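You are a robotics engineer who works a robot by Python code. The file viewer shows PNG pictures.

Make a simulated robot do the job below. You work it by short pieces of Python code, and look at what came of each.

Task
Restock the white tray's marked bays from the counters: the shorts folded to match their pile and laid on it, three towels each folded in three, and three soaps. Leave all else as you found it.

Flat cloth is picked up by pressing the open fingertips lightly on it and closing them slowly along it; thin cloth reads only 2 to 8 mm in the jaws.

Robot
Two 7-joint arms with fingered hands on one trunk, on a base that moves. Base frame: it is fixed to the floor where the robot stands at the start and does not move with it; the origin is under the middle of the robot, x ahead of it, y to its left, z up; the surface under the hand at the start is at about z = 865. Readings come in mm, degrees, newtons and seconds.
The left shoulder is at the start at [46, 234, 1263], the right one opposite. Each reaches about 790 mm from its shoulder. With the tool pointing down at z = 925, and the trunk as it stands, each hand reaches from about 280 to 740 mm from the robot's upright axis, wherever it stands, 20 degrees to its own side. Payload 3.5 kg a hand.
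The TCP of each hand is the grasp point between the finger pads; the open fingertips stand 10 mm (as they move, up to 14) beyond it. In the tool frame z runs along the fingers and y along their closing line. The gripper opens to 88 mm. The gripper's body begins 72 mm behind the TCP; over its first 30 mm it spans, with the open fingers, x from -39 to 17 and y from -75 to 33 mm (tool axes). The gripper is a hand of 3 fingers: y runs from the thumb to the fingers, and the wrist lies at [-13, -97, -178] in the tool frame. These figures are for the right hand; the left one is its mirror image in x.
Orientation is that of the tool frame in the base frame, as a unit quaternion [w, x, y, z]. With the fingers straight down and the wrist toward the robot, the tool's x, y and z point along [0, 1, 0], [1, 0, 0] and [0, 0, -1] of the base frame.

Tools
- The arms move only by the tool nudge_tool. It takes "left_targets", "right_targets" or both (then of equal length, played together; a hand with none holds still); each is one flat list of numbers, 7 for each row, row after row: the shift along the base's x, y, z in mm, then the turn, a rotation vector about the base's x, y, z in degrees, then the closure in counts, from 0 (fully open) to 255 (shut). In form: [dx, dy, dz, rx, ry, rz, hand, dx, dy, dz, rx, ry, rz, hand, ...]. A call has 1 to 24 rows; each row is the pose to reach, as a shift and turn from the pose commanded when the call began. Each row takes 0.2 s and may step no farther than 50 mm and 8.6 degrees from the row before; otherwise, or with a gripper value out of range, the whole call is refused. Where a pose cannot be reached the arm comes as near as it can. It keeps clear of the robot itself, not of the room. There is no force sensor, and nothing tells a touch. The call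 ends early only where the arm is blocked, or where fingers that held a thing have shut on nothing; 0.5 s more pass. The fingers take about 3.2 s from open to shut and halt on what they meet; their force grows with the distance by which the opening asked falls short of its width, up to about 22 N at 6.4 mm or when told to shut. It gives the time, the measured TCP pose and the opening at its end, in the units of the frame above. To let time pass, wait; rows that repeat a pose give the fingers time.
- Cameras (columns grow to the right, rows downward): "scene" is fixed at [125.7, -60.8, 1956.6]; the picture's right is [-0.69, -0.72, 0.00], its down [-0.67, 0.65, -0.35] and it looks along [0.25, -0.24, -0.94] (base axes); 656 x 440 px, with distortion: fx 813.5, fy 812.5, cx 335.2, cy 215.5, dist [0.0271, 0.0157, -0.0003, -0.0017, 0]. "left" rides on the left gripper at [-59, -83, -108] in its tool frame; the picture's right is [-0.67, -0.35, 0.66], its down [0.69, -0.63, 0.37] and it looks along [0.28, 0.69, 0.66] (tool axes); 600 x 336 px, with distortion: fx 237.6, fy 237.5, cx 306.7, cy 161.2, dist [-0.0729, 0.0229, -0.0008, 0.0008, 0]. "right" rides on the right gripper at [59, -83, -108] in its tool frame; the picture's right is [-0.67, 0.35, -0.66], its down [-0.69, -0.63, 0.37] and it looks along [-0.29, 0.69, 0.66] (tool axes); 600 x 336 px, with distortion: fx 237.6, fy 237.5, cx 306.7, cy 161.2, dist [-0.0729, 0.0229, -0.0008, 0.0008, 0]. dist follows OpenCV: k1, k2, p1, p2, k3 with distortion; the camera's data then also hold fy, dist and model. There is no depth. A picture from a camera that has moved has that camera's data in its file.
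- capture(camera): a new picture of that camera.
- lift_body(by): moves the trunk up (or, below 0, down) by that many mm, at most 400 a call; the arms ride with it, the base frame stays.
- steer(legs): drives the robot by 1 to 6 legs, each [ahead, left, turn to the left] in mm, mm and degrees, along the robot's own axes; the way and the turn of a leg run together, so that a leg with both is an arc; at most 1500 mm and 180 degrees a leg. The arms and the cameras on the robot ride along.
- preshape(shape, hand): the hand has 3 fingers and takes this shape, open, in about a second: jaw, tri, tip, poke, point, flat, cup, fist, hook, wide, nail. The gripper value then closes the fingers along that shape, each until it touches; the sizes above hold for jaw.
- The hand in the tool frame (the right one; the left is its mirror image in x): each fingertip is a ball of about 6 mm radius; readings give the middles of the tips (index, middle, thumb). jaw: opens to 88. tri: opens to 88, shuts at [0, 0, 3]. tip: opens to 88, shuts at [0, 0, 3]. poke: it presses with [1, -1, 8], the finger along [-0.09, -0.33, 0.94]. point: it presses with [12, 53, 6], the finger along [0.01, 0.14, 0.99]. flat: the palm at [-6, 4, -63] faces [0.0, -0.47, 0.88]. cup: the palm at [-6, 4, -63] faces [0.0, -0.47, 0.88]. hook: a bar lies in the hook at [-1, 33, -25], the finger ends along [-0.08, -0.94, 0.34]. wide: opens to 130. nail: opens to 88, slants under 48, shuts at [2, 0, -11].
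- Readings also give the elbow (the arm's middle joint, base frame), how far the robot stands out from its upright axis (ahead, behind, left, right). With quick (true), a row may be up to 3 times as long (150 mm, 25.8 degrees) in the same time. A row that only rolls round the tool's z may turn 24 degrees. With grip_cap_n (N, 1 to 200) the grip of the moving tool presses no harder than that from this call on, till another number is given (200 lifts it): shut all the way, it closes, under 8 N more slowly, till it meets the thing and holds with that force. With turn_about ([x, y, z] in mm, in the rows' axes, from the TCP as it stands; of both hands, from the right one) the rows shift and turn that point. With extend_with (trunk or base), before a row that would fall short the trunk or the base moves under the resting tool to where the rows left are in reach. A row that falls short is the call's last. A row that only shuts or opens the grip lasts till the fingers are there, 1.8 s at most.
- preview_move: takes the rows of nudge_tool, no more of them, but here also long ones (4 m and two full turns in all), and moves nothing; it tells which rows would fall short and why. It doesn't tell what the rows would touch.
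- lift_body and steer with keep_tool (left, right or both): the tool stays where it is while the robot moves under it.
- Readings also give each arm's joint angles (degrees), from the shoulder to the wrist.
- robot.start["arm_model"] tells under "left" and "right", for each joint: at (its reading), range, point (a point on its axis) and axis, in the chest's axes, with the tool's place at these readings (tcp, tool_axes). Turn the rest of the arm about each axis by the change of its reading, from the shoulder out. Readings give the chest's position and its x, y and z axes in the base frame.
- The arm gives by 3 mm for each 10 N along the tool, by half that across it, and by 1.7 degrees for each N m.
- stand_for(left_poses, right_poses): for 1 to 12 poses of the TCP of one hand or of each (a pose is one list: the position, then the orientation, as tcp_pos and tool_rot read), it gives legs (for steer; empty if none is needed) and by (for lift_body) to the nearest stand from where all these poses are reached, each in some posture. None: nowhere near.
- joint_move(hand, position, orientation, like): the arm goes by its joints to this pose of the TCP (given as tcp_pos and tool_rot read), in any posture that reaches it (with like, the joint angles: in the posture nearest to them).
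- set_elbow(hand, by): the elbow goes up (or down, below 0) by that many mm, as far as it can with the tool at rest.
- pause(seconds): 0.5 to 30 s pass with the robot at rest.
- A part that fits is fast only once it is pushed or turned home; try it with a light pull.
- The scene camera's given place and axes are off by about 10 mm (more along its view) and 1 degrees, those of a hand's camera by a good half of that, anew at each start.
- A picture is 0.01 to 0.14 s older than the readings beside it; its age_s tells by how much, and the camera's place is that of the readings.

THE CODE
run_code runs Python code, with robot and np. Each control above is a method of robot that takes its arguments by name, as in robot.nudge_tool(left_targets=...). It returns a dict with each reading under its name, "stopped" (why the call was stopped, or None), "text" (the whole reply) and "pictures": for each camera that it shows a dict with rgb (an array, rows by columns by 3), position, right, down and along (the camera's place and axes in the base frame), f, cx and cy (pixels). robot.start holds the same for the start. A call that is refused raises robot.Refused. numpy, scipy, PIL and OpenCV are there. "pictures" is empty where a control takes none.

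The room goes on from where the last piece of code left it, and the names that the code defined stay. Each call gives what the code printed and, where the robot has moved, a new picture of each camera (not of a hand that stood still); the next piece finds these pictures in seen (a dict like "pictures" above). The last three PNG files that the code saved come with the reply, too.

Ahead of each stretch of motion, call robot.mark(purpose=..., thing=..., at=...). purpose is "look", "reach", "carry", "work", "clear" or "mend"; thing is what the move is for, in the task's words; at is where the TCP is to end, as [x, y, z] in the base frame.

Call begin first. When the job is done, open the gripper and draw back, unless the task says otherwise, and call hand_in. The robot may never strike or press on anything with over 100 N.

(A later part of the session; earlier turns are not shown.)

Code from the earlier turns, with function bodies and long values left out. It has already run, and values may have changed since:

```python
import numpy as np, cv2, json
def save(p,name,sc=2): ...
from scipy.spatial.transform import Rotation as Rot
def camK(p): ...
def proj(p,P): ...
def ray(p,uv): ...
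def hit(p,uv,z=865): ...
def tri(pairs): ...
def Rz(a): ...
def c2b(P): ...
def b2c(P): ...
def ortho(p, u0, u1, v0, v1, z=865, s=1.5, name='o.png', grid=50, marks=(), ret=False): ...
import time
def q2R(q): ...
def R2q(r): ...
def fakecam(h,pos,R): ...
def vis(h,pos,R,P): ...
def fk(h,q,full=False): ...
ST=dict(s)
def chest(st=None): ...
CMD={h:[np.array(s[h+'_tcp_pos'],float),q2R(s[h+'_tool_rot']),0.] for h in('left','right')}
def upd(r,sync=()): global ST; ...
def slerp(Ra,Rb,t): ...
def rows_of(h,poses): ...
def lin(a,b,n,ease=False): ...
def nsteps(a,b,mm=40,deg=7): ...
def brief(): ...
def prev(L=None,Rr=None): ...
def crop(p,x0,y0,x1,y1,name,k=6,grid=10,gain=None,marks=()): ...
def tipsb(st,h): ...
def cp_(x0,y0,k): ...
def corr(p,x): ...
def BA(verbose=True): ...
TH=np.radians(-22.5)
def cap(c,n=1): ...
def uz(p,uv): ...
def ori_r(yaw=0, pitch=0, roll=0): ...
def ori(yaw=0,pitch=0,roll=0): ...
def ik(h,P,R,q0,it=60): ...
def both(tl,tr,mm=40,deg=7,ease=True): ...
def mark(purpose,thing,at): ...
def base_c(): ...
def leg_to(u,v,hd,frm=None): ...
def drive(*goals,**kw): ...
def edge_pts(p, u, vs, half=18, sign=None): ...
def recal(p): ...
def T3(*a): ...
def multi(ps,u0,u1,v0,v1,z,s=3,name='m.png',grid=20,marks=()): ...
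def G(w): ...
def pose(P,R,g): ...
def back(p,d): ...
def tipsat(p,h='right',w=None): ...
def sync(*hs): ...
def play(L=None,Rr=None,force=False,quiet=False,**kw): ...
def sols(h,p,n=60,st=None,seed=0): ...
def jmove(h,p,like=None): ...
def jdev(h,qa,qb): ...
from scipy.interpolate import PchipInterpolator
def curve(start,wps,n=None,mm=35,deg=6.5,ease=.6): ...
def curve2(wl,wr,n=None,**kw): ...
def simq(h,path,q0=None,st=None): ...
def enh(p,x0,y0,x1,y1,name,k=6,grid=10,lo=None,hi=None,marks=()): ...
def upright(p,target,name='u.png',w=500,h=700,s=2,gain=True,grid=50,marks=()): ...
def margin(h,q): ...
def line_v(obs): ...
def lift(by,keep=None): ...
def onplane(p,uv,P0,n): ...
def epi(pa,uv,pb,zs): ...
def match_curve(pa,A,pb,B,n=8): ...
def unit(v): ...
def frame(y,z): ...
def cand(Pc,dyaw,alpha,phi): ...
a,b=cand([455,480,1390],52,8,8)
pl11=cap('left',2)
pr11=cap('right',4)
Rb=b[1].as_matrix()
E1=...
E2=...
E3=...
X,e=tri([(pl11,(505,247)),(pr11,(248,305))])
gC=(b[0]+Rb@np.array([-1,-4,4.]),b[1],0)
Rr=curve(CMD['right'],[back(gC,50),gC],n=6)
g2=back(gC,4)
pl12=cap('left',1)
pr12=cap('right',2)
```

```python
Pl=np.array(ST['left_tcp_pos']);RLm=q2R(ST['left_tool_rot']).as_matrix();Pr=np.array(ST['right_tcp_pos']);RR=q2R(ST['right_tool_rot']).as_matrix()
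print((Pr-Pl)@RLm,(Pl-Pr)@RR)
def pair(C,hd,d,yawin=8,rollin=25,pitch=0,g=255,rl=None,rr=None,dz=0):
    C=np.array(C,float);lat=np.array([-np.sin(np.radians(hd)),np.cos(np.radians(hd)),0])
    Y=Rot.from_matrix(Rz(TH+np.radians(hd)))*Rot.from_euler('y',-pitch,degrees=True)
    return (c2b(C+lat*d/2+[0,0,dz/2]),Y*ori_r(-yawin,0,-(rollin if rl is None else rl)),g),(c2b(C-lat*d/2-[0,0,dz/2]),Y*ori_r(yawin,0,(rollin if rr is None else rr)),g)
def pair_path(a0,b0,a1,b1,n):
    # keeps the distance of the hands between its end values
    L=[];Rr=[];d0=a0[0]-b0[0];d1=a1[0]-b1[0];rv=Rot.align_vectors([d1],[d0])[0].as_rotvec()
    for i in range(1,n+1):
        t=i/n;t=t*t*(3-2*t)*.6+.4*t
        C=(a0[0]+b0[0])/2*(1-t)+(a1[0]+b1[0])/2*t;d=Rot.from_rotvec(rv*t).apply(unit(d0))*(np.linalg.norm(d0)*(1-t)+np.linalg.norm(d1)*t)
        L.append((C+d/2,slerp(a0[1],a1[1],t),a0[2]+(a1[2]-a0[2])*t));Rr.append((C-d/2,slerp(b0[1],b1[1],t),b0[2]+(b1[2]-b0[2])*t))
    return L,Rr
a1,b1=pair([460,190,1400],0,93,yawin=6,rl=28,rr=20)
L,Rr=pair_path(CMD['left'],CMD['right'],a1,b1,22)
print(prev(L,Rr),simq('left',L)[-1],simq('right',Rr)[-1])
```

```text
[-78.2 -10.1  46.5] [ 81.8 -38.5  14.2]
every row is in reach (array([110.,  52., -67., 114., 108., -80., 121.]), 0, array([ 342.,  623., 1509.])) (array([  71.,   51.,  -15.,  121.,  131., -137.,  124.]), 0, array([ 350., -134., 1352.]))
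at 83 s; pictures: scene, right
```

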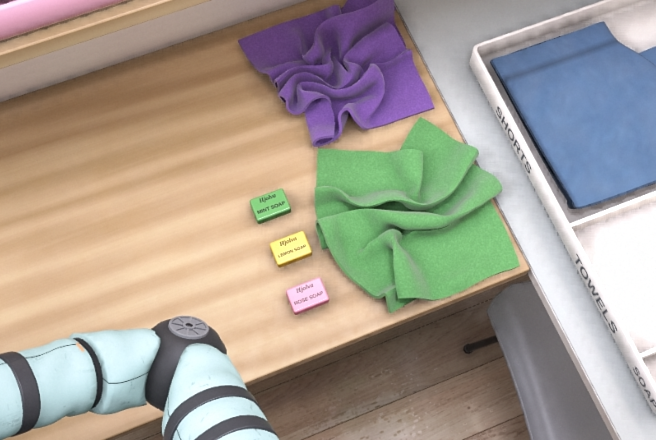

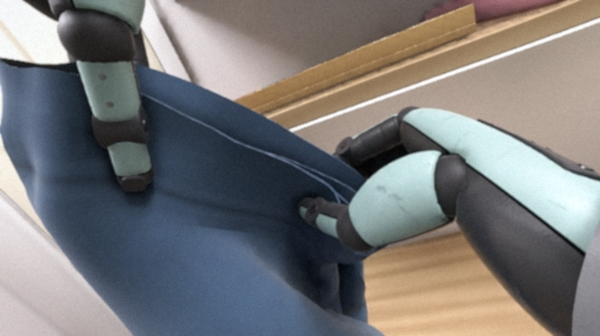

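```python
mark('work','shorts',a1[0])
r=play(L,Rr)
time.sleep(1.5)
pl13=cap('left',1);pr13=cap('right',2);ps13=cap('scene',1)
save(pl13,'a.png',2.5);save(pr13,'b.png',2.5);save(ps13,'c.png',2)
```

```text
t=88.2 left c=[ 459.8  235.5 1401.7] err=[-0.2 -1.   1.7] 0.3deg w=0.0 q=[111, 54, -68, 115, 108, -79, 121]
   right c=[ 459.6  142.  1400.9] err=[-0.4 -1.5  0.9] 0.2deg w=3.0 q=[73, 55, -18, 121, 130, -132, 122]
at 90 s; pictures: scene, right, left, a.png, b.png, c.png
```

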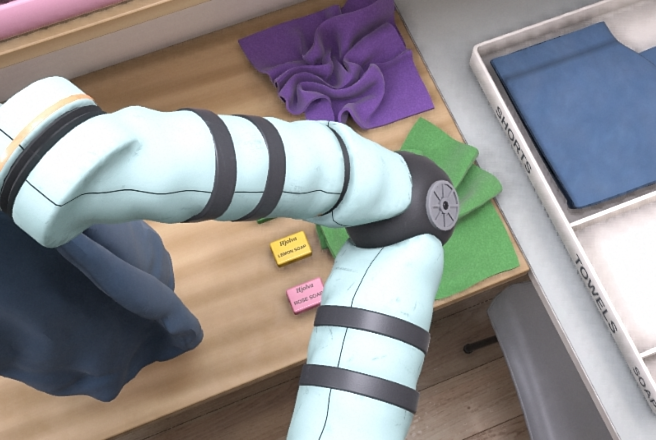

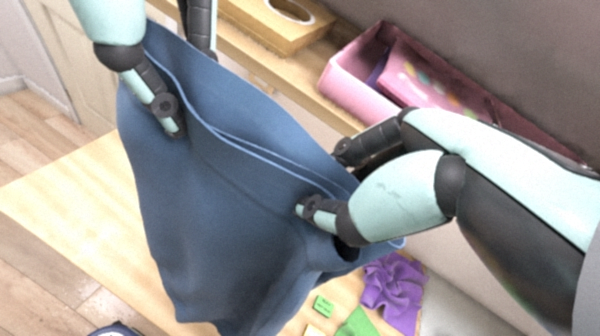

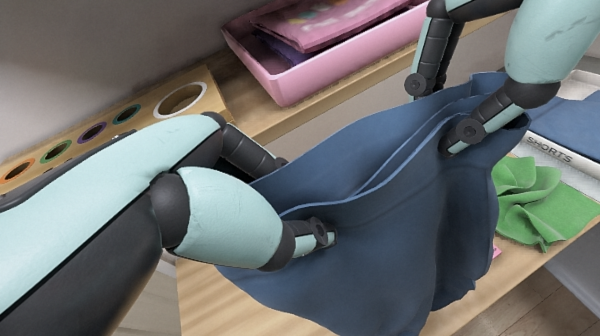

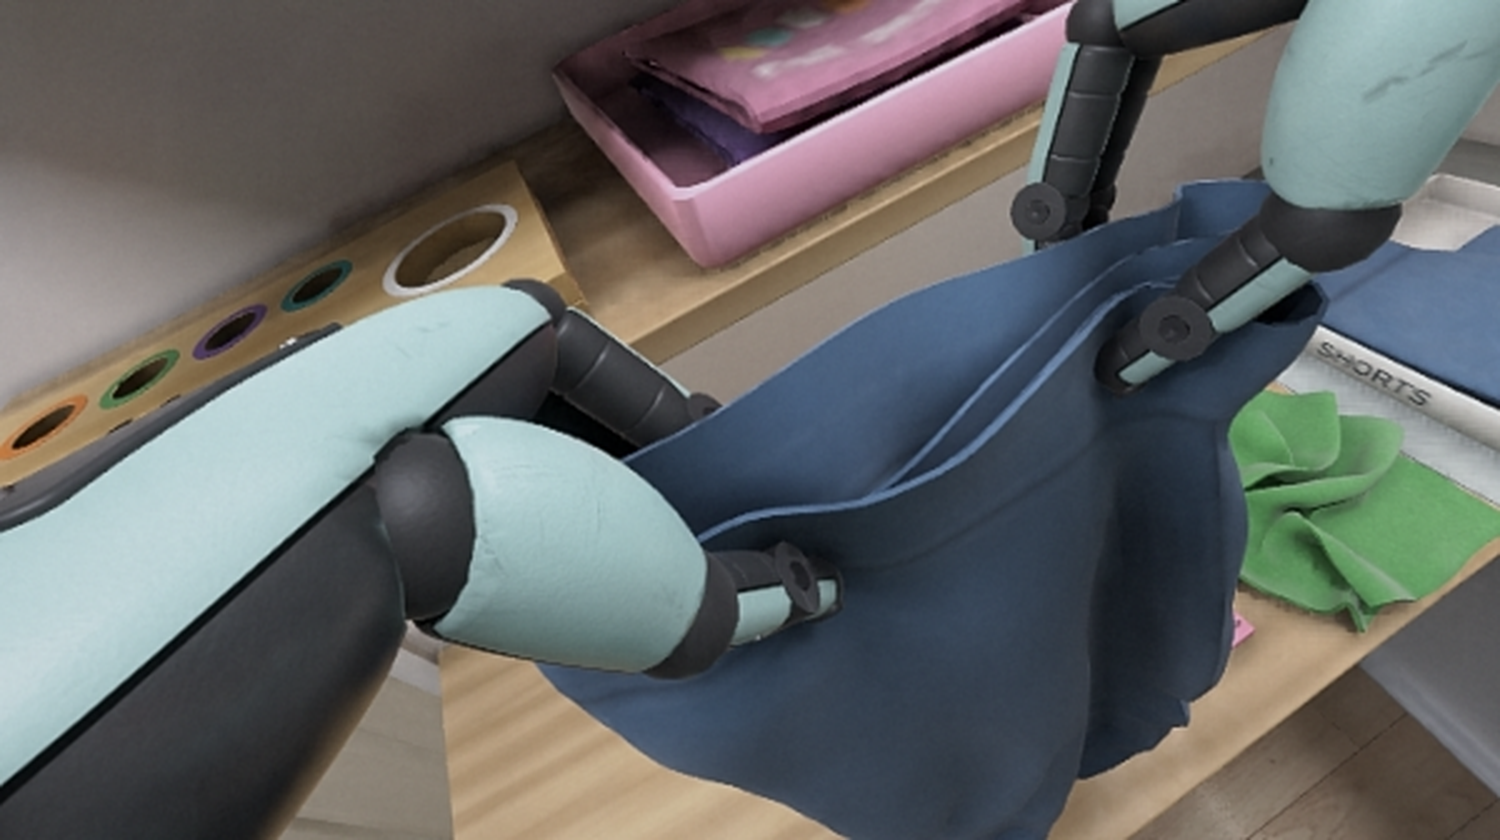

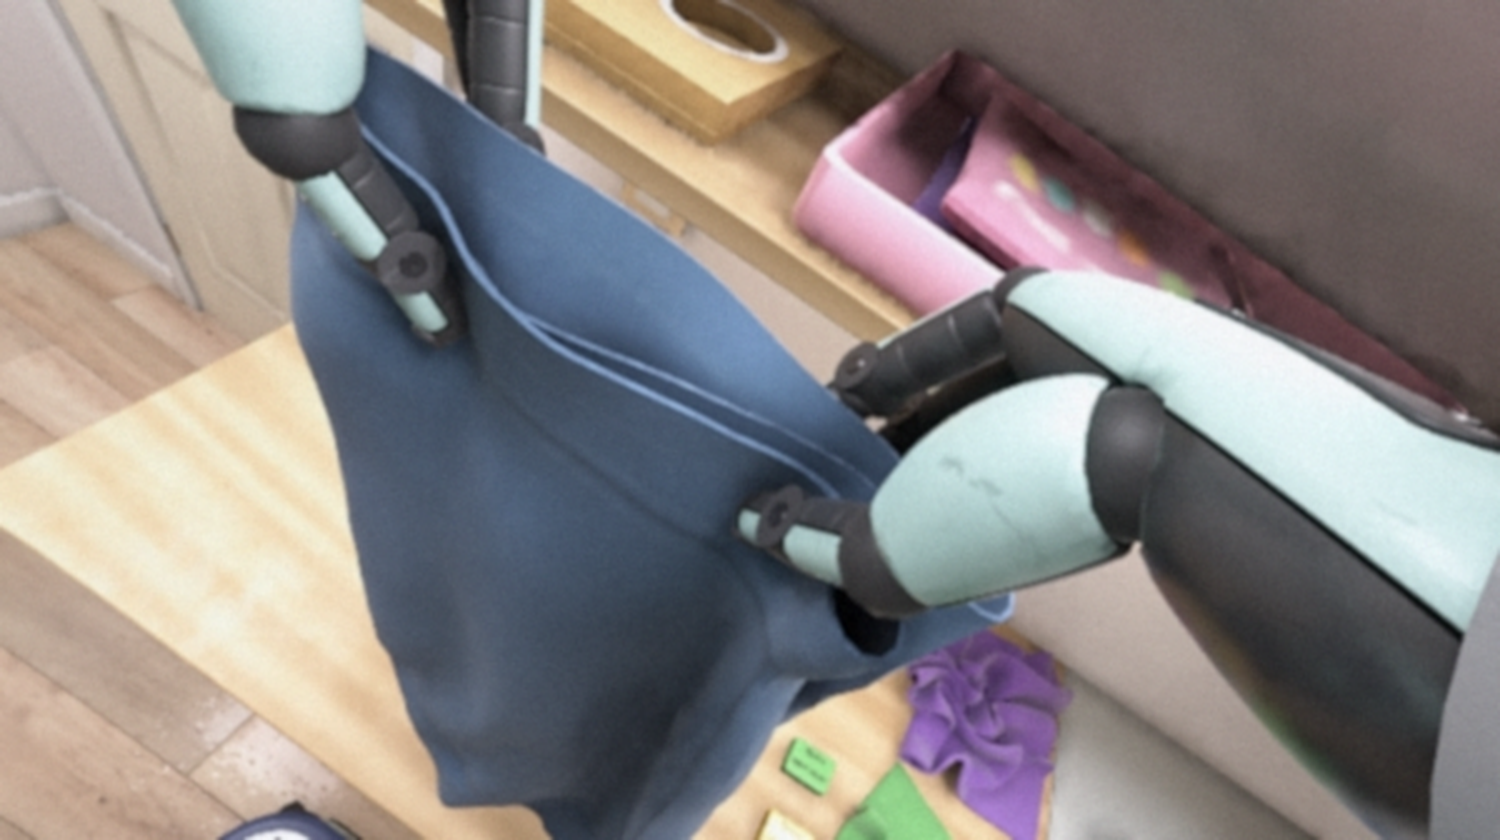

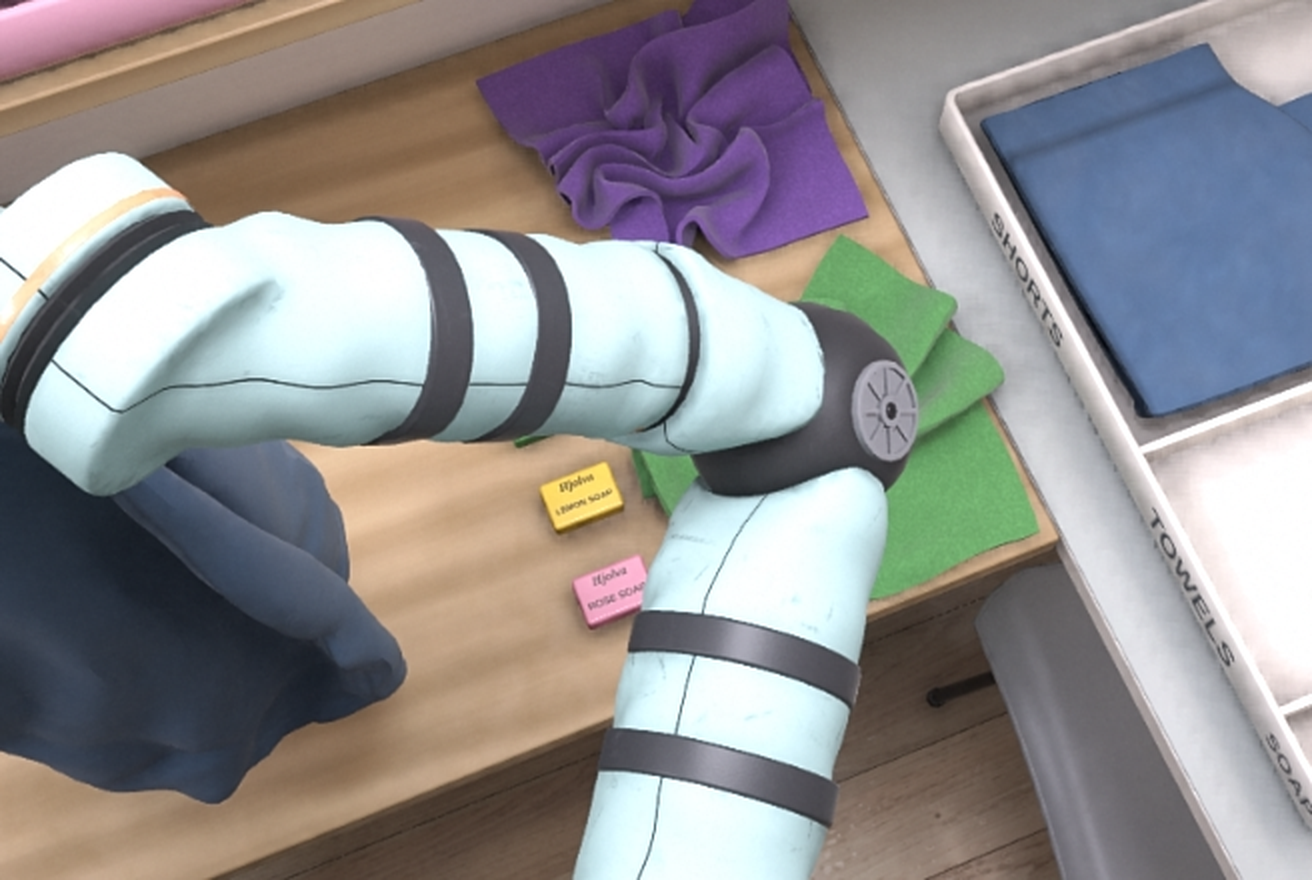

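```python
enh(cap('scene',1),0,200,220,420,'a.png',k=5)
for z in(1320,1130,1000,905):
    row=[]
    for u in(320,360,400,450,550,600,650,700):
        a,b=pair([u,200,z],0,93,yawin=6,rl=28,rr=20,pitch=0)
        L,Rr=pair_path(CMD['left'],CMD['right'],a,b,8)
        row.append('%d:%s'%(u,'o' if prev(L,Rr).startswith('every') else '.'))
    print(z,row)
r=robot.stand_for(left_poses=[[*map(float,c2b([690,-490,900])),*R2q(ori(-20,0,0))]],right_poses=[[*map(float,c2b([690,-680,900])),*R2q(ori(-20,0,0))]])
print(r['text'])
```

```text
1320 ['320:.', '360:.', '400:o', '450:o', '550:o', '600:o', '650:o', '700:o']
1130 ['320:.', '360:.', '400:.', '450:o', '550:o', '600:o', '650:o', '700:o']
1000 ['320:.', '360:.', '400:o', '450:o', '550:o', '600:o', '650:o', '700:o']
905 ['320:.', '360:.', '400:o', '450:o', '550:o', '600:o', '650:o', '700:.']
legs: [[150.0, -450.0, 0.0], [0.0, 0.0, -15.0]]
by: -200.0
at 92 s; pictures: scene, a.png
```

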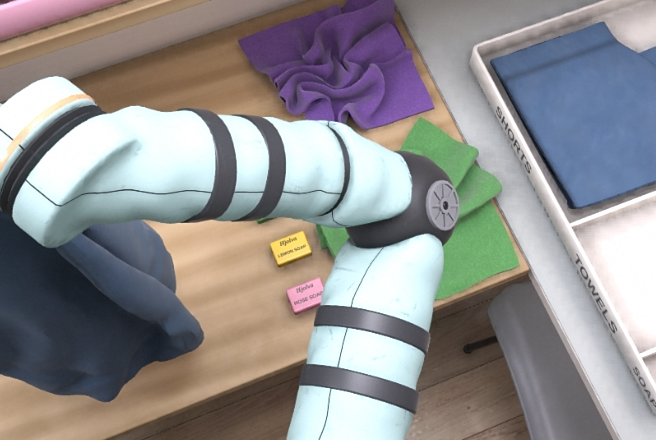

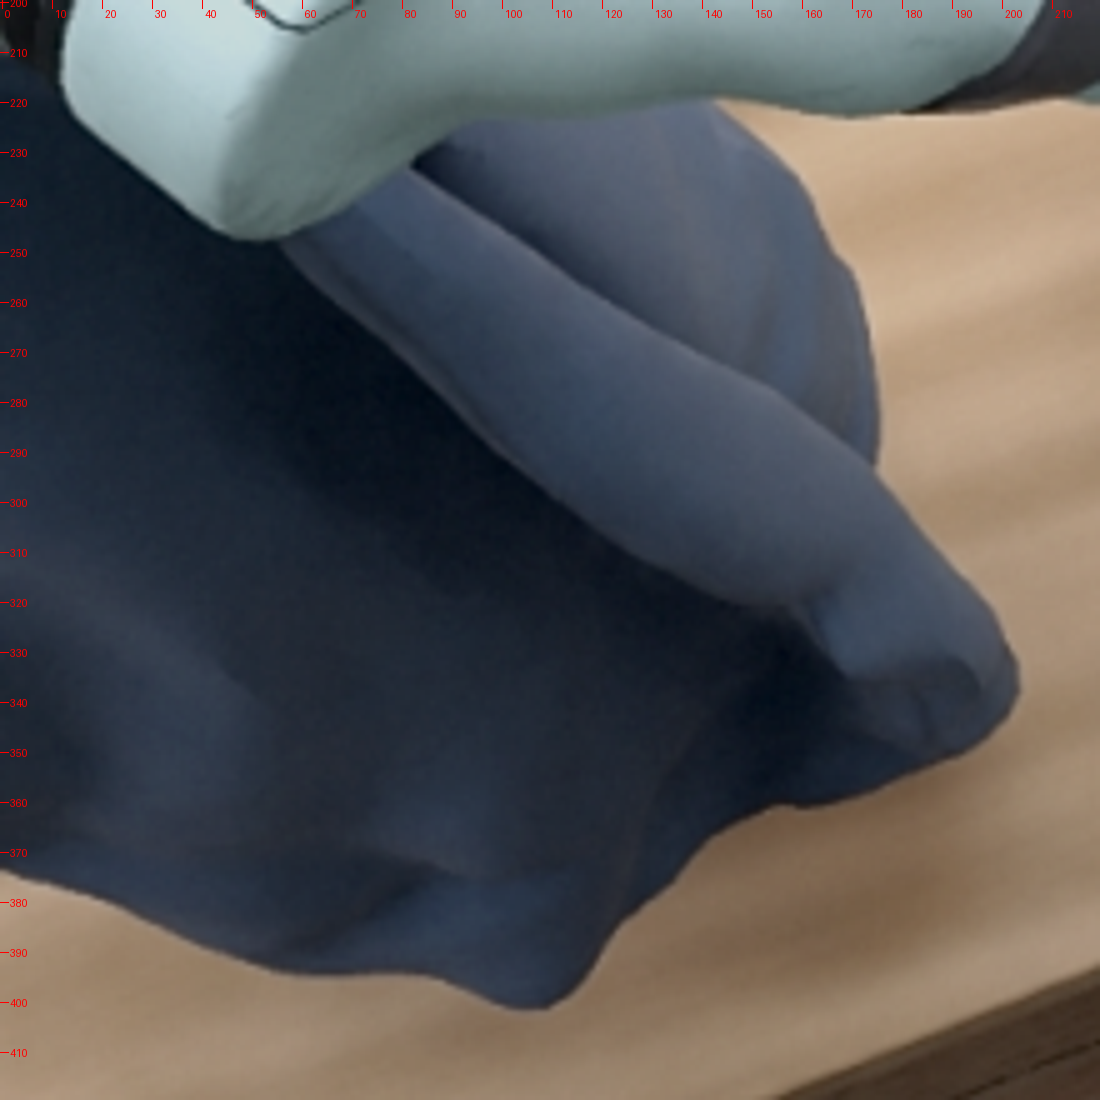

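```python
def pairT(C,hd,d,tilt=0,pitch=0,yawin=6,rl=28,rr=20,g=255):
    M=Rot.from_matrix(Rz(TH+np.radians(hd)))*Rot.from_euler('y',-pitch,degrees=True)*Rot.from_euler('x',-tilt,degrees=True)
    Cb=c2b(C);e=M.apply([0,d/2,0])
    return (Cb+e,M*ori_r(-yawin,0,-rl),g),(Cb-e,M*ori_r(yawin,0,rr),g)
a1,b1=pairT([535,170,1400],0,94,tilt=14)
print(b2c(a1[0]),b2c(b1[0]),b2c(a1[1].as_matrix()[:,2]),b2c(b1[1].as_matrix()[:,2]))
L,Rr=pair_path(CMD['left'],CMD['right'],a1,b1,8)
print(prev(L,Rr))
cp,cR=chest()
for h,pp_ in(('left',L),('right',Rr)):
    q=simq(h,pp_)[-1][0];print(b2c(fk(h,q,True)[2][3:]@cR.T+cp))
```

```text
[ 535.   215.6 1388.6] [ 535.   124.4 1411.4] [-0.  -0.7 -0.7] [-0.   0.1 -1. ]
every row is in reach
[[ 367.1  622.9 1452.4]
 [ 411.5  541.8 1477.9]
 [ 449.6  354.4 1512.8]
 [ 480.6  321.8 1481.3]]
[[ 366.8 -108.  1388.1]
 [ 410.   -54.8 1455.3]
 [ 446.5   82.8 1587.7]
 [ 478.    90.1 1543.2]]
at 92 s; pictures: scene
```

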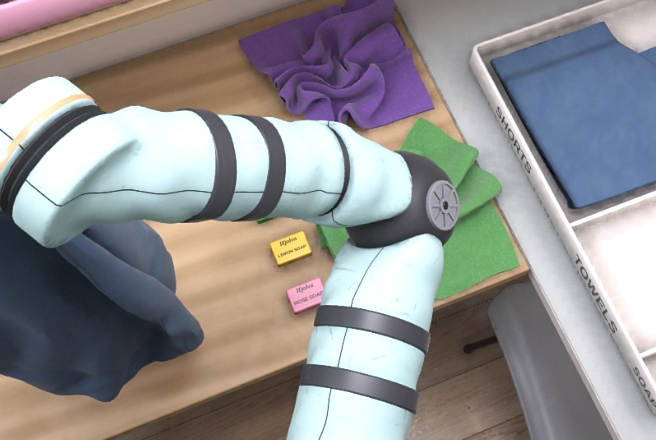

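```python
a1,b1=pairT([535,170,1400],0,94,tilt=-14)
L,Rr=pair_path(CMD['left'],CMD['right'],a1,b1,8)
mark('work','shorts',a1[0])
r=play(L,Rr)
time.sleep(1.5)
pl13=cap('left',1);pr13=cap('right',2);ps13=cap('scene',1)
save(pl13,'a.png',2);save(pr13,'b.png',2);enh(ps13,0,130,220,400,'c.png',k=4)
```

```text
t=94.6 left c=[ 534.8  215.9 1413.3] err=[-0.2  0.3  1.9] 0.6deg w=0.0 q=[116, 39, -73, 88, 116, -91, 104]
   right c=[ 534.7  124.3 1389.2] err=[-0.3 -0.1  0.6] 0.3deg w=3.0 q=[60, 40, -2, 110, 115, -130, 105]
at 96 s; pictures: scene, right, left, a.png, b.png, c.png
```

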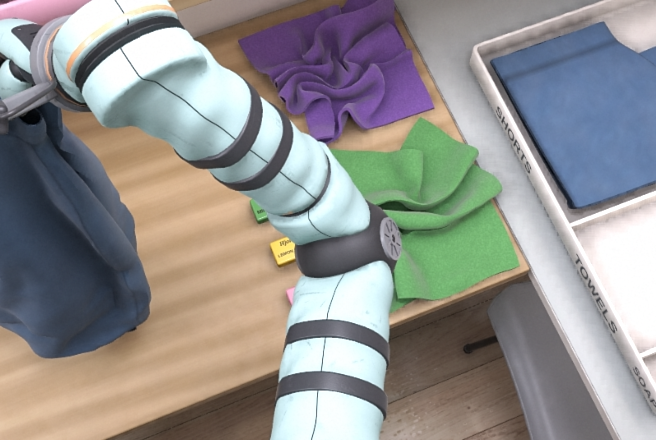

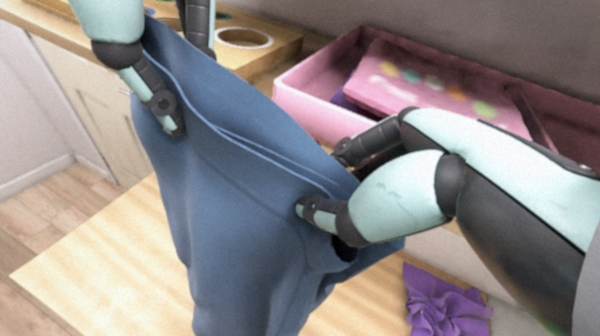

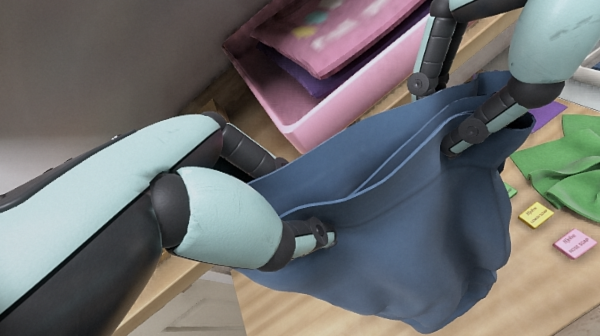

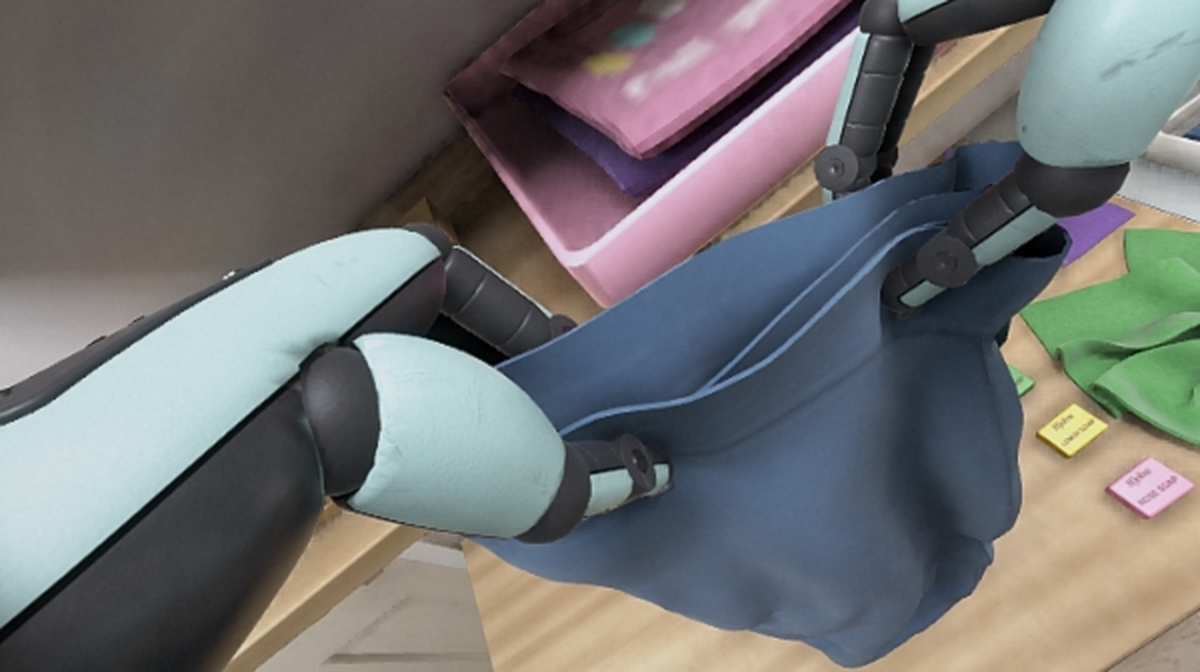

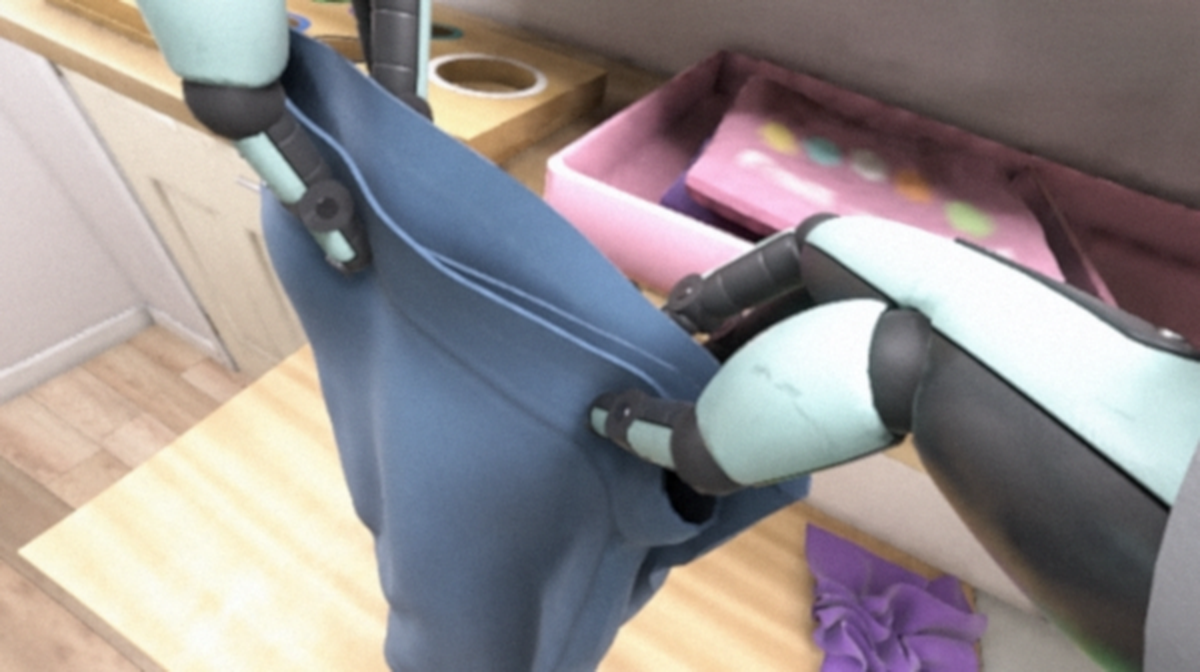

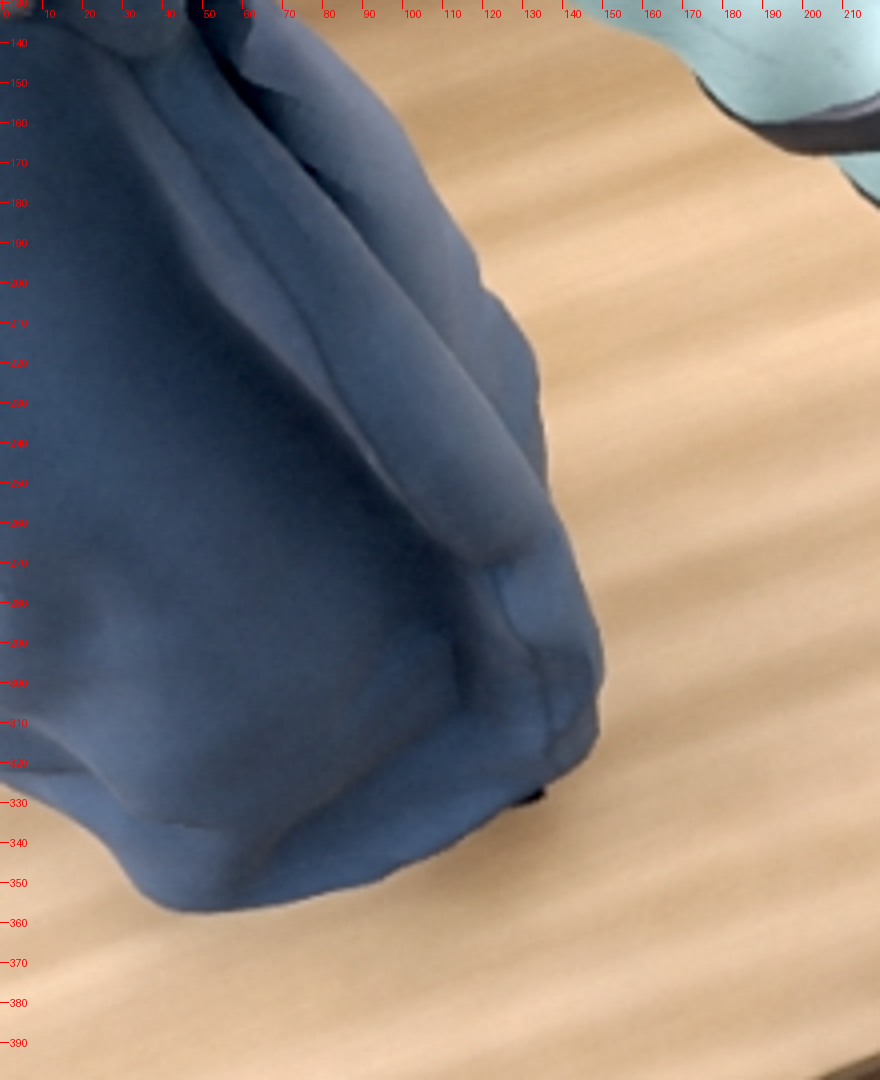

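```python
pl13=cap('left',1);ps13=cap('scene',1)
print(T3((ps13,(50,357)),(pl13,(428,333))),T3((ps13,(135,328)),(pl13,(493,285))))
def chain(a0,b0,wps,ns):
    L=[];Rr=[];a,b=a0,b0
    for (a1,b1),n in zip(wps,ns):
        l,r_=pair_path(a,b,a1,b1,n);L+=l;Rr+=r_;a,b=a1,b1
    return L,Rr
def pcurve(p0,wps,n,f=None,ease=.6,**kw):
    # p = (u,v,z,hd,d,tilt,pitch); smooth curve in these numbers
    P=np.array([p0]+list(wps),float);dd=np.diff(P,axis=0)
    T=np.r_[0,np.cumsum(np.maximum(np.linalg.norm(dd[:,:3],axis=1)/35+np.abs(dd[:,4])/70+np.abs(dd[:,3])*np.pi/180*P[1:,4]/70,np.linalg.norm(dd[:,[3,5,6]],axis=1)/6)+1e-3)]
    F=PchipInterpolator(T,P);t=np.arange(1,n+1)/n;t=(t*t*(3-2*t)*ease+(1-ease)*t)*T[-1]
    out=[(f or pairT)(x[:3],x[3],x[4],tilt=x[5],pitch=x[6],**kw) for x in F(t)]
    return [o[0] for o in out],[o[1] for o in out]
def joints_along(L,Rr,step=4):
    cp,cR=chest()
    for h,pp_ in(('left',L),('right',Rr)):
        if not pp_: continue
        S=simq(h,pp_)
        for i in list(range(step-1,len(pp_)-1,step))+[len(pp_)-1]:
            J=b2c(fk(h,S[i][0],True)[2]@cR.T+cp);print(h[0],i,S[i][0].astype(int),S[i][1],'tcp',b2c(pp_[i][0]).round(),'elb',J[3].round(),'wr',J[5].round())
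p0=(535,170,1400,0,94,-14,0)
L,Rr=pcurve(p0,[(520,175,1340,0,94,-10,45),(540,180,1272,0,94,-10,80),(800,180,1272,0,94,-10,80)],24)
print(prev(L,Rr));joints_along(L,Rr)
```

```text
(array([466.8, 241. , 958.8]), array([1.1, 1.1])) (array([ 456.4,  115.4, 1015.1]), array([16.1, 16.1]))
every row is in reach
l 3 [115  43 -75 105  96 -85 116] 0 tcp [ 524.  217. 1394.] elb [ 355.  569. 1523.] wr [ 395.  285. 1539.]
l 7 [111  43 -82 123  64 -92 139] 0 tcp [ 515.  220. 1361.] elb [ 365.  575. 1501.] wr [ 345.  294. 1446.]
l 11 [  98   33  -99  126   28 -121  159] 0 tcp [ 518.  224. 1303.] elb [ 398.  548. 1416.] wr [ 331.  299. 1289.]
l 15 [  94   28 -109  114   12 -124  165] 0 tcp [ 551.  226. 1273.] elb [ 403.  532. 1383.] wr [ 369.  301. 1217.]
l 19 [  99   23 -117   86    4  -98  171] 0 tcp [ 677.  226. 1273.] elb [ 403.  501. 1400.] wr [ 496.  300. 1216.]
l 23 [  89   12 -110   42  -21  -64  171] 0 tcp [ 792.  226. 1273.] elb [ 400.  460. 1332.] wr [ 615.  307. 1218.]
r 3 [  53   31    4  121  100 -129   95] 0 tcp [ 528.  125. 1375.] elb [ 350.  -81. 1228.] wr [ 408.   14. 1492.]
r 7 [  38   13   10  135   72 -113   61] 0 tcp [ 525.  128. 1347.] elb [ 302.  -15. 1134.] wr [ 367.   17. 1412.]
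r 11 [ 12   2   5 134  56 -54  -2] 0 tcp [ 533.  132. 1297.] elb [ 175.   23. 1056.] wr [ 361.   23. 1275.]
r 15 [ 10  16  -5 119  78 -17 -43] 0 tcp [ 567.  134. 1271.] elb [ 166.  -46. 1064.] wr [ 406.   21. 1208.]
r 19 [ 30  11   1  88 112 -23 -78] 0 tcp [ 693.  134. 1271.] elb [ 267.   -9. 1104.] wr [ 534.   23. 1206.]
r 23 [  56    6   21   43  130  -44 -103] 0 tcp [ 808.  134. 1271.] elb [ 361.   39. 1200.] wr [ 648.   24. 1206.]
at 96 s; pictures: scene
```

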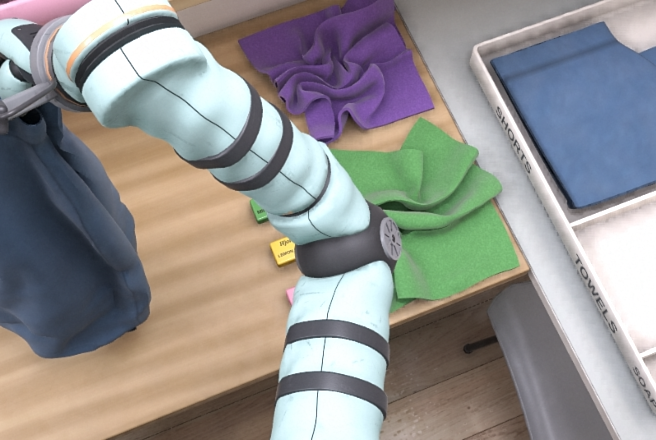

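```python
mark('work','shorts',CMD['left'][0])
r=robot.set_elbow(hand='left',by=-260);upd(r);print(r['stopped'],b2c(ST['left_elbow']),brief())
L,Rr=pcurve(p0,[(525,180,1350,0,94,-10,42),(535,190,1275,0,94,-8,80),(800,190,1275,0,94,-8,80)],24)
print(prev(L,Rr));joints_along(L,Rr,3)
```

```text
None [ 398.2  449.6 1357. ] t=97.3 left c=[ 535.8  215.5 1412.2] err=[ 0.8 -0.1  0.8] 0.4deg w=0.0 q=[87, 8, -18, 86, 110, -161, 129]
   right c=[ 534.3  124.2 1389.2] err=[-0.7 -0.2  0.6] 0.3deg w=3.0 q=[60, 39, -2, 110, 115, -130, 106]
every row is in reach
l 2 [  80    3  -16   98   97 -162  125] 0 tcp [ 529.  218. 1402.] elb [ 393.  437. 1313.] wr [ 413.  284. 1556.]
l 5 [  69    1  -20  112   68 -145  105] 0 tcp [ 523.  222. 1383.] elb [ 378.  442. 1254.] wr [ 376.  295. 1500.]
l 8 [  61   14  -37  124   41 -118   96] 0 tcp [ 520.  226. 1355.] elb [ 373.  514. 1223.] wr [ 346.  303. 1417.]
l 11 [ 55  28 -61 127  -6 -90 103] 0 tcp [ 522.  233. 1304.] elb [ 352.  588. 1207.] wr [ 335.  313. 1288.]
l 14 [ 53  31 -70 120 -30 -82 113] 0 tcp [ 531.  237. 1276.] elb [ 342.  604. 1200.] wr [ 352.  318. 1222.]
l 17 [ 58  31 -69 105 -33 -73 120] 0 tcp [ 603.  237. 1276.] elb [ 358.  598. 1223.] wr [ 428.  319. 1216.]
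l 20 [ 67  26 -70  78 -42 -59 135] 0 tcp [ 712.  237. 1276.] elb [ 382.  560. 1257.] wr [ 535.  319. 1220.]
l 23 [ 75  15 -74  44 -57 -49 158] 0 tcp [ 794.  237. 1276.] elb [ 393.  491. 1279.] wr [ 618.  323. 1216.]
r 2 [  56   34    3  117  105 -129   98] 0 tcp [ 533.  126. 1381.] elb [ 355.  -91. 1247.] wr [ 420.    8. 1509.]
r 5 [  48   23    7  127   87 -125   82] 0 tcp [ 530.  130. 1366.] elb [ 340.  -52. 1189.] wr [ 392.   18. 1463.]
r 8 [  34    9    9  136   63 -103   49] 0 tcp [ 530.  134. 1343.] elb [ 284.    1. 1114.] wr [ 366.   23. 1389.]
r 11 [ 12   3   2 134  50 -50   0] 0 tcp [ 535.  140. 1299.] elb [ 175.   18. 1056.] wr [ 362.   33. 1274.]
r 14 [  7  13  -7 125  58 -17 -27] 0 tcp [ 544.  143. 1274.] elb [ 150.  -31. 1056.] wr [ 380.   39. 1213.]
r 17 [ 19  20 -11 109  62  -7 -31] 0 tcp [ 616.  143. 1274.] elb [ 214.  -59. 1085.] wr [ 453.   40. 1209.]
r 20 [ 43  36 -34  81  62  20 -22] 0 tcp [ 724.  143. 1274.] elb [ 312. -103. 1186.] wr [ 562.   36. 1215.]
r 23 [ 63  32 -54  48  49  38  -1] 0 tcp [ 806.  143. 1274.] elb [ 374.  -52. 1255.] wr [ 644.   38. 1215.]
at 97 s; pictures: scene
```

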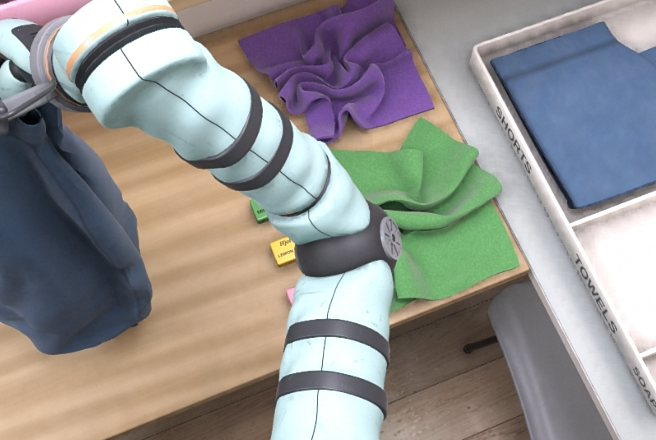

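```python
p1=(535,190,1272,0,94,-8,80)
L,Rr=pcurve(p0,[(525,180,1350,0,94,-10,42),p1],18)
mark('carry','shorts',L[-1][0])
r=play(L,Rr)
print(b2c(ST['left_elbow']),b2c(ST['right_elbow']))
ps=cap('scene',1);save(ps,'c.png',2)
p2=(805,190,1272,0,94,-8,80)
L,Rr=pcurve(p1,[p2],10);print(prev(L,Rr));joints_along(L,Rr,3)
```

```text
t=101.5 left c=[ 528.3  237.6 1274.8] err=[-0.3  1.   1.7] 0.2deg w=0.0 q=[57, 33, -75, 120, -27, -88, 119]
   right c=[ 540.8  143.8 1271.6] err=[-0.6  0.4  0.7] 0.2deg w=2.5 q=[7, 19, -11, 126, 37, -12, -6]
[ 350.8  608.6 1222. ] [ 150.8  -60.9 1065. ]
every row is in reach
l 2 [ 62  32 -74 106 -29 -79 126] 0 tcp [ 596.  237. 1273.] elb [ 365.  598. 1242.] wr [ 420.  317. 1217.]
l 5 [ 70  28 -76  81 -36 -65 138] 0 tcp [ 698.  237. 1273.] elb [ 385.  566. 1273.] wr [ 523.  320. 1219.]
l 8 [ 77  17 -80  48 -49 -53 157] 0 tcp [ 783.  237. 1273.] elb [ 395.  500. 1290.] wr [ 609.  322. 1218.]
l 9 [ 78  13 -81  39 -53 -51 164] 0 tcp [ 799.  237. 1273.] elb [ 393.  478. 1289.] wr [ 622.  320. 1215.]
r 2 [ 18  23 -13 110  39  -4  -7] 0 tcp [ 609.  143. 1271.] elb [ 207.  -72. 1089.] wr [ 446.   38. 1205.]
r 5 [ 37  29 -23  84  40  12  -5] 0 tcp [ 711.  143. 1271.] elb [ 294.  -80. 1152.] wr [ 549.   39. 1211.]
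r 8 [ 57  29 -40  52  34  31   5] 0 tcp [ 796.  143. 1271.] elb [ 361.  -49. 1228.] wr [ 633.   42. 1213.]
r 9 [ 61  27 -44  43  32  36   8] 0 tcp [ 811.  143. 1271.] elb [ 372.  -32. 1242.] wr [ 647.   42. 1208.]
at 102 s; pictures: scene, right, left, c.png
```

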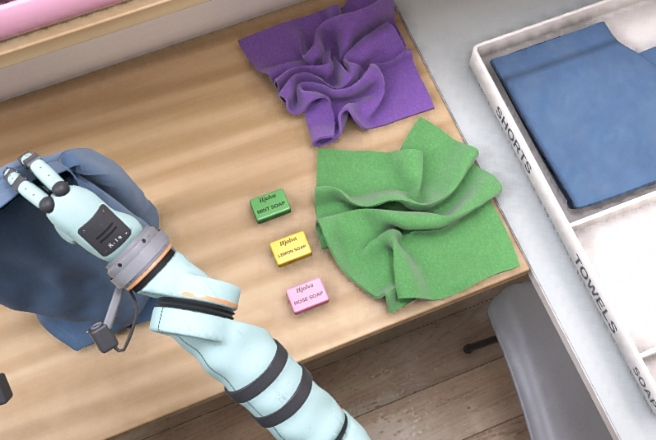

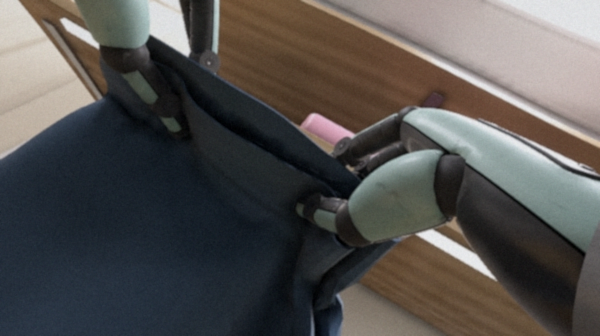

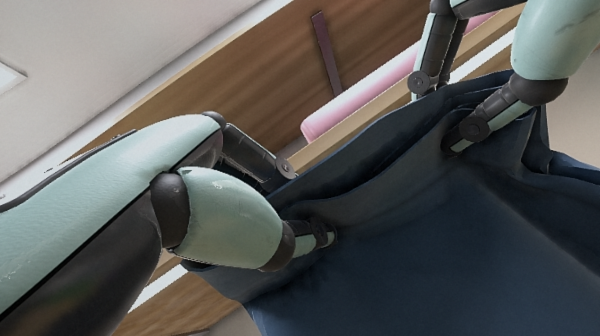

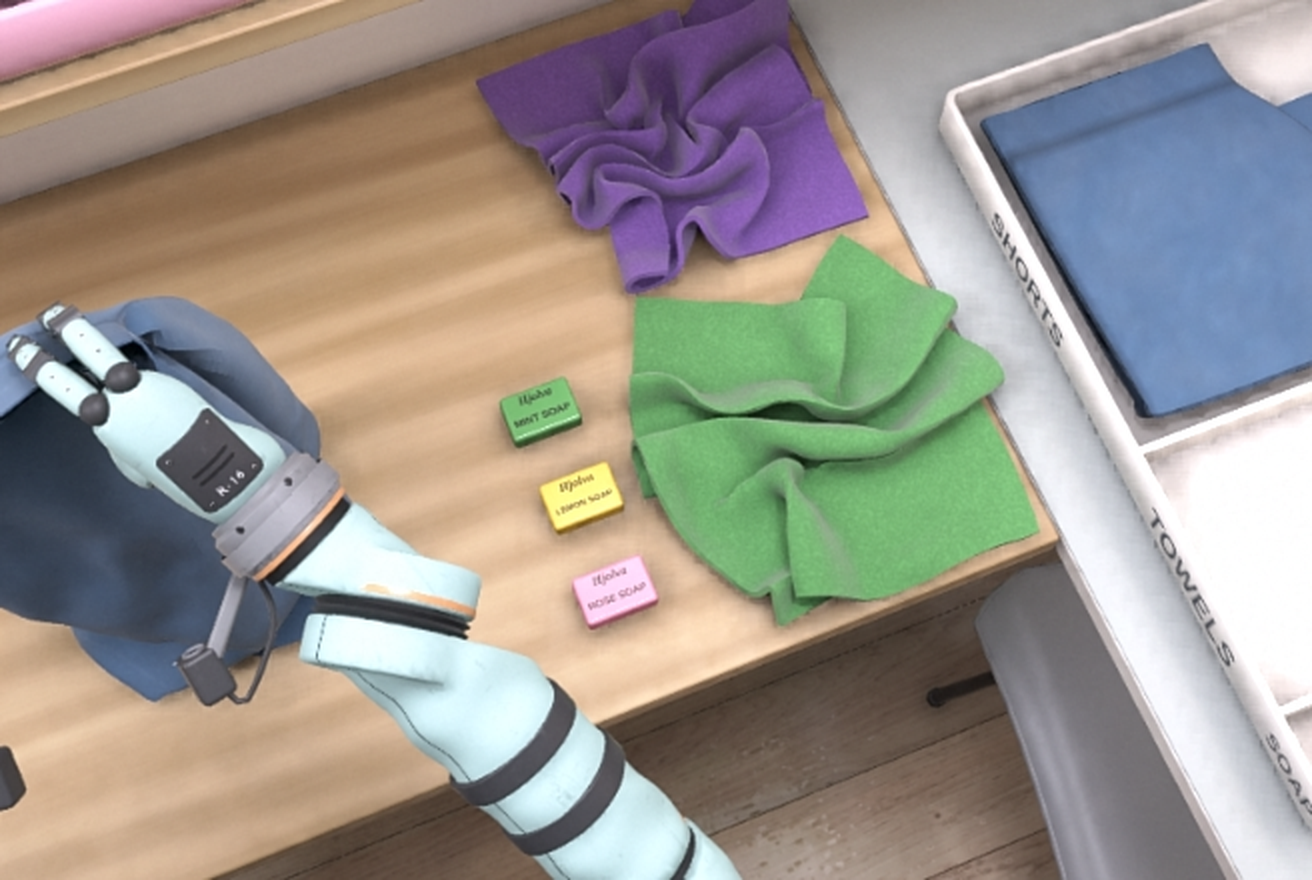

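```python
p3=(500,190,1075,0,94,-4,45)
L2,R2=pcurve(p2,[(690,190,1268,0,94,-8,80),(580,190,1170,0,94,-6,65),p3],17)
print(prev(L+L2,Rr+R2));joints_along(L+L2,Rr+R2,4)
```

```text
every row is in reach
l 3 [ 65  32 -75  99 -31 -75 129] 0 tcp [ 629.  237. 1273.] elb [ 372.  593. 1256.] wr [ 454.  321. 1217.]
l 7 [ 74  21 -78  59 -45 -56 150] 0 tcp [ 760.  237. 1273.] elb [ 392.  525. 1281.] wr [ 585.  323. 1212.]
l 11 [ 75  19 -78  55 -47 -55 153] 0 tcp [ 769.  237. 1273.] elb [ 393.  513. 1283.] wr [ 593.  318. 1215.]
l 15 [ 67  29 -75  86 -36 -67 135] 0 tcp [ 679.  237. 1269.] elb [ 378.  576. 1260.] wr [ 503.  322. 1209.]
l 19 [ 56  31 -76 104 -27 -75 128] 0 tcp [ 592.  237. 1192.] elb [ 349.  601. 1211.] wr [ 409.  323. 1170.]
l 23 [ 47  31 -78 112 -19 -79 125] 0 tcp [ 525.  237. 1114.] elb [ 318.  613. 1173.] wr [ 347.  329. 1139.]
l 26 [ 44  31 -79 114 -14 -79 125] 0 tcp [ 498.  237. 1077.] elb [ 306.  617. 1161.] wr [ 328.  332. 1128.]
r 3 [ 24  25 -15 103  40   0  -7] 0 tcp [ 642.  143. 1271.] elb [ 237.  -77. 1106.] wr [ 478.   39. 1212.]
r 7 [ 51  30 -35  62  37  25   1] 0 tcp [ 773.  143. 1271.] elb [ 343.  -63. 1205.] wr [ 611.   42. 1209.]
r 11 [ 53  30 -37  59  36  28   2] 0 tcp [ 782.  143. 1271.] elb [ 349.  -60. 1213.] wr [ 618.   41. 1210.]
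r 15 [ 33  29 -22  89  42  10  -9] 0 tcp [ 691.  143. 1266.] elb [ 277.  -85. 1139.] wr [ 529.   38. 1203.]
r 19 [ 11  18 -13 109  43 -11 -10] 0 tcp [ 602.  143. 1188.] elb [ 170.  -51. 1068.] wr [ 426.   45. 1158.]
r 23 [ -4  10 -11 119  40 -26  -5] 0 tcp [ 532.  143. 1110.] elb [  87.  -15. 1047.] wr [ 354.   49. 1131.]
r 26 [-10   7 -11 122  39 -34  -2] 0 tcp [ 502.  143. 1073.] elb [  54.    1. 1046.] wr [ 327.   52. 1121.]
at 102 s; pictures: scene
```

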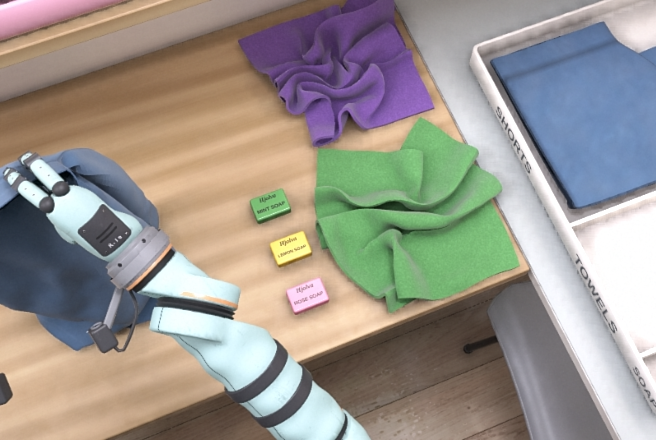

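```python
mark('work','shorts',L2[-1][0])
r=play(L,Rr)
psA=cap('scene',1)
r=play(L2,R2)
ps=cap('scene',2);pl=cap('left',2);pr=cap('right',3)
save(psA,'a.png',1.5);enh(ps,0,80,260,380,'c.png',k=4)
```

```text
t=104.4 left c=[ 798.9  237.1 1274.4] err=[0.3 0.5 1.3] 0.4deg w=0.0 q=[78, 15, -80, 43, -52, -51, 162]
   right c=[ 811.   143.6 1272. ] err=[-0.5  0.1  1.1] 0.1deg w=2.5 q=[60, 28, -42, 46, 32, 34, 8]
t=109.2 left c=[ 497.4  238.1 1078.7] err=[-0.3  1.2  1.4] 0.3deg w=0.0 q=[44, 31, -79, 115, -13, -80, 125]
   right c=[ 501.9  143.2 1073.5] err=[-0.4  0.1  0.8] 0.3deg w=2.5 q=[-9, 12, -14, 122, 32, -32, 8]
at 109 s; pictures: scene, right, left, a.png, c.png
```

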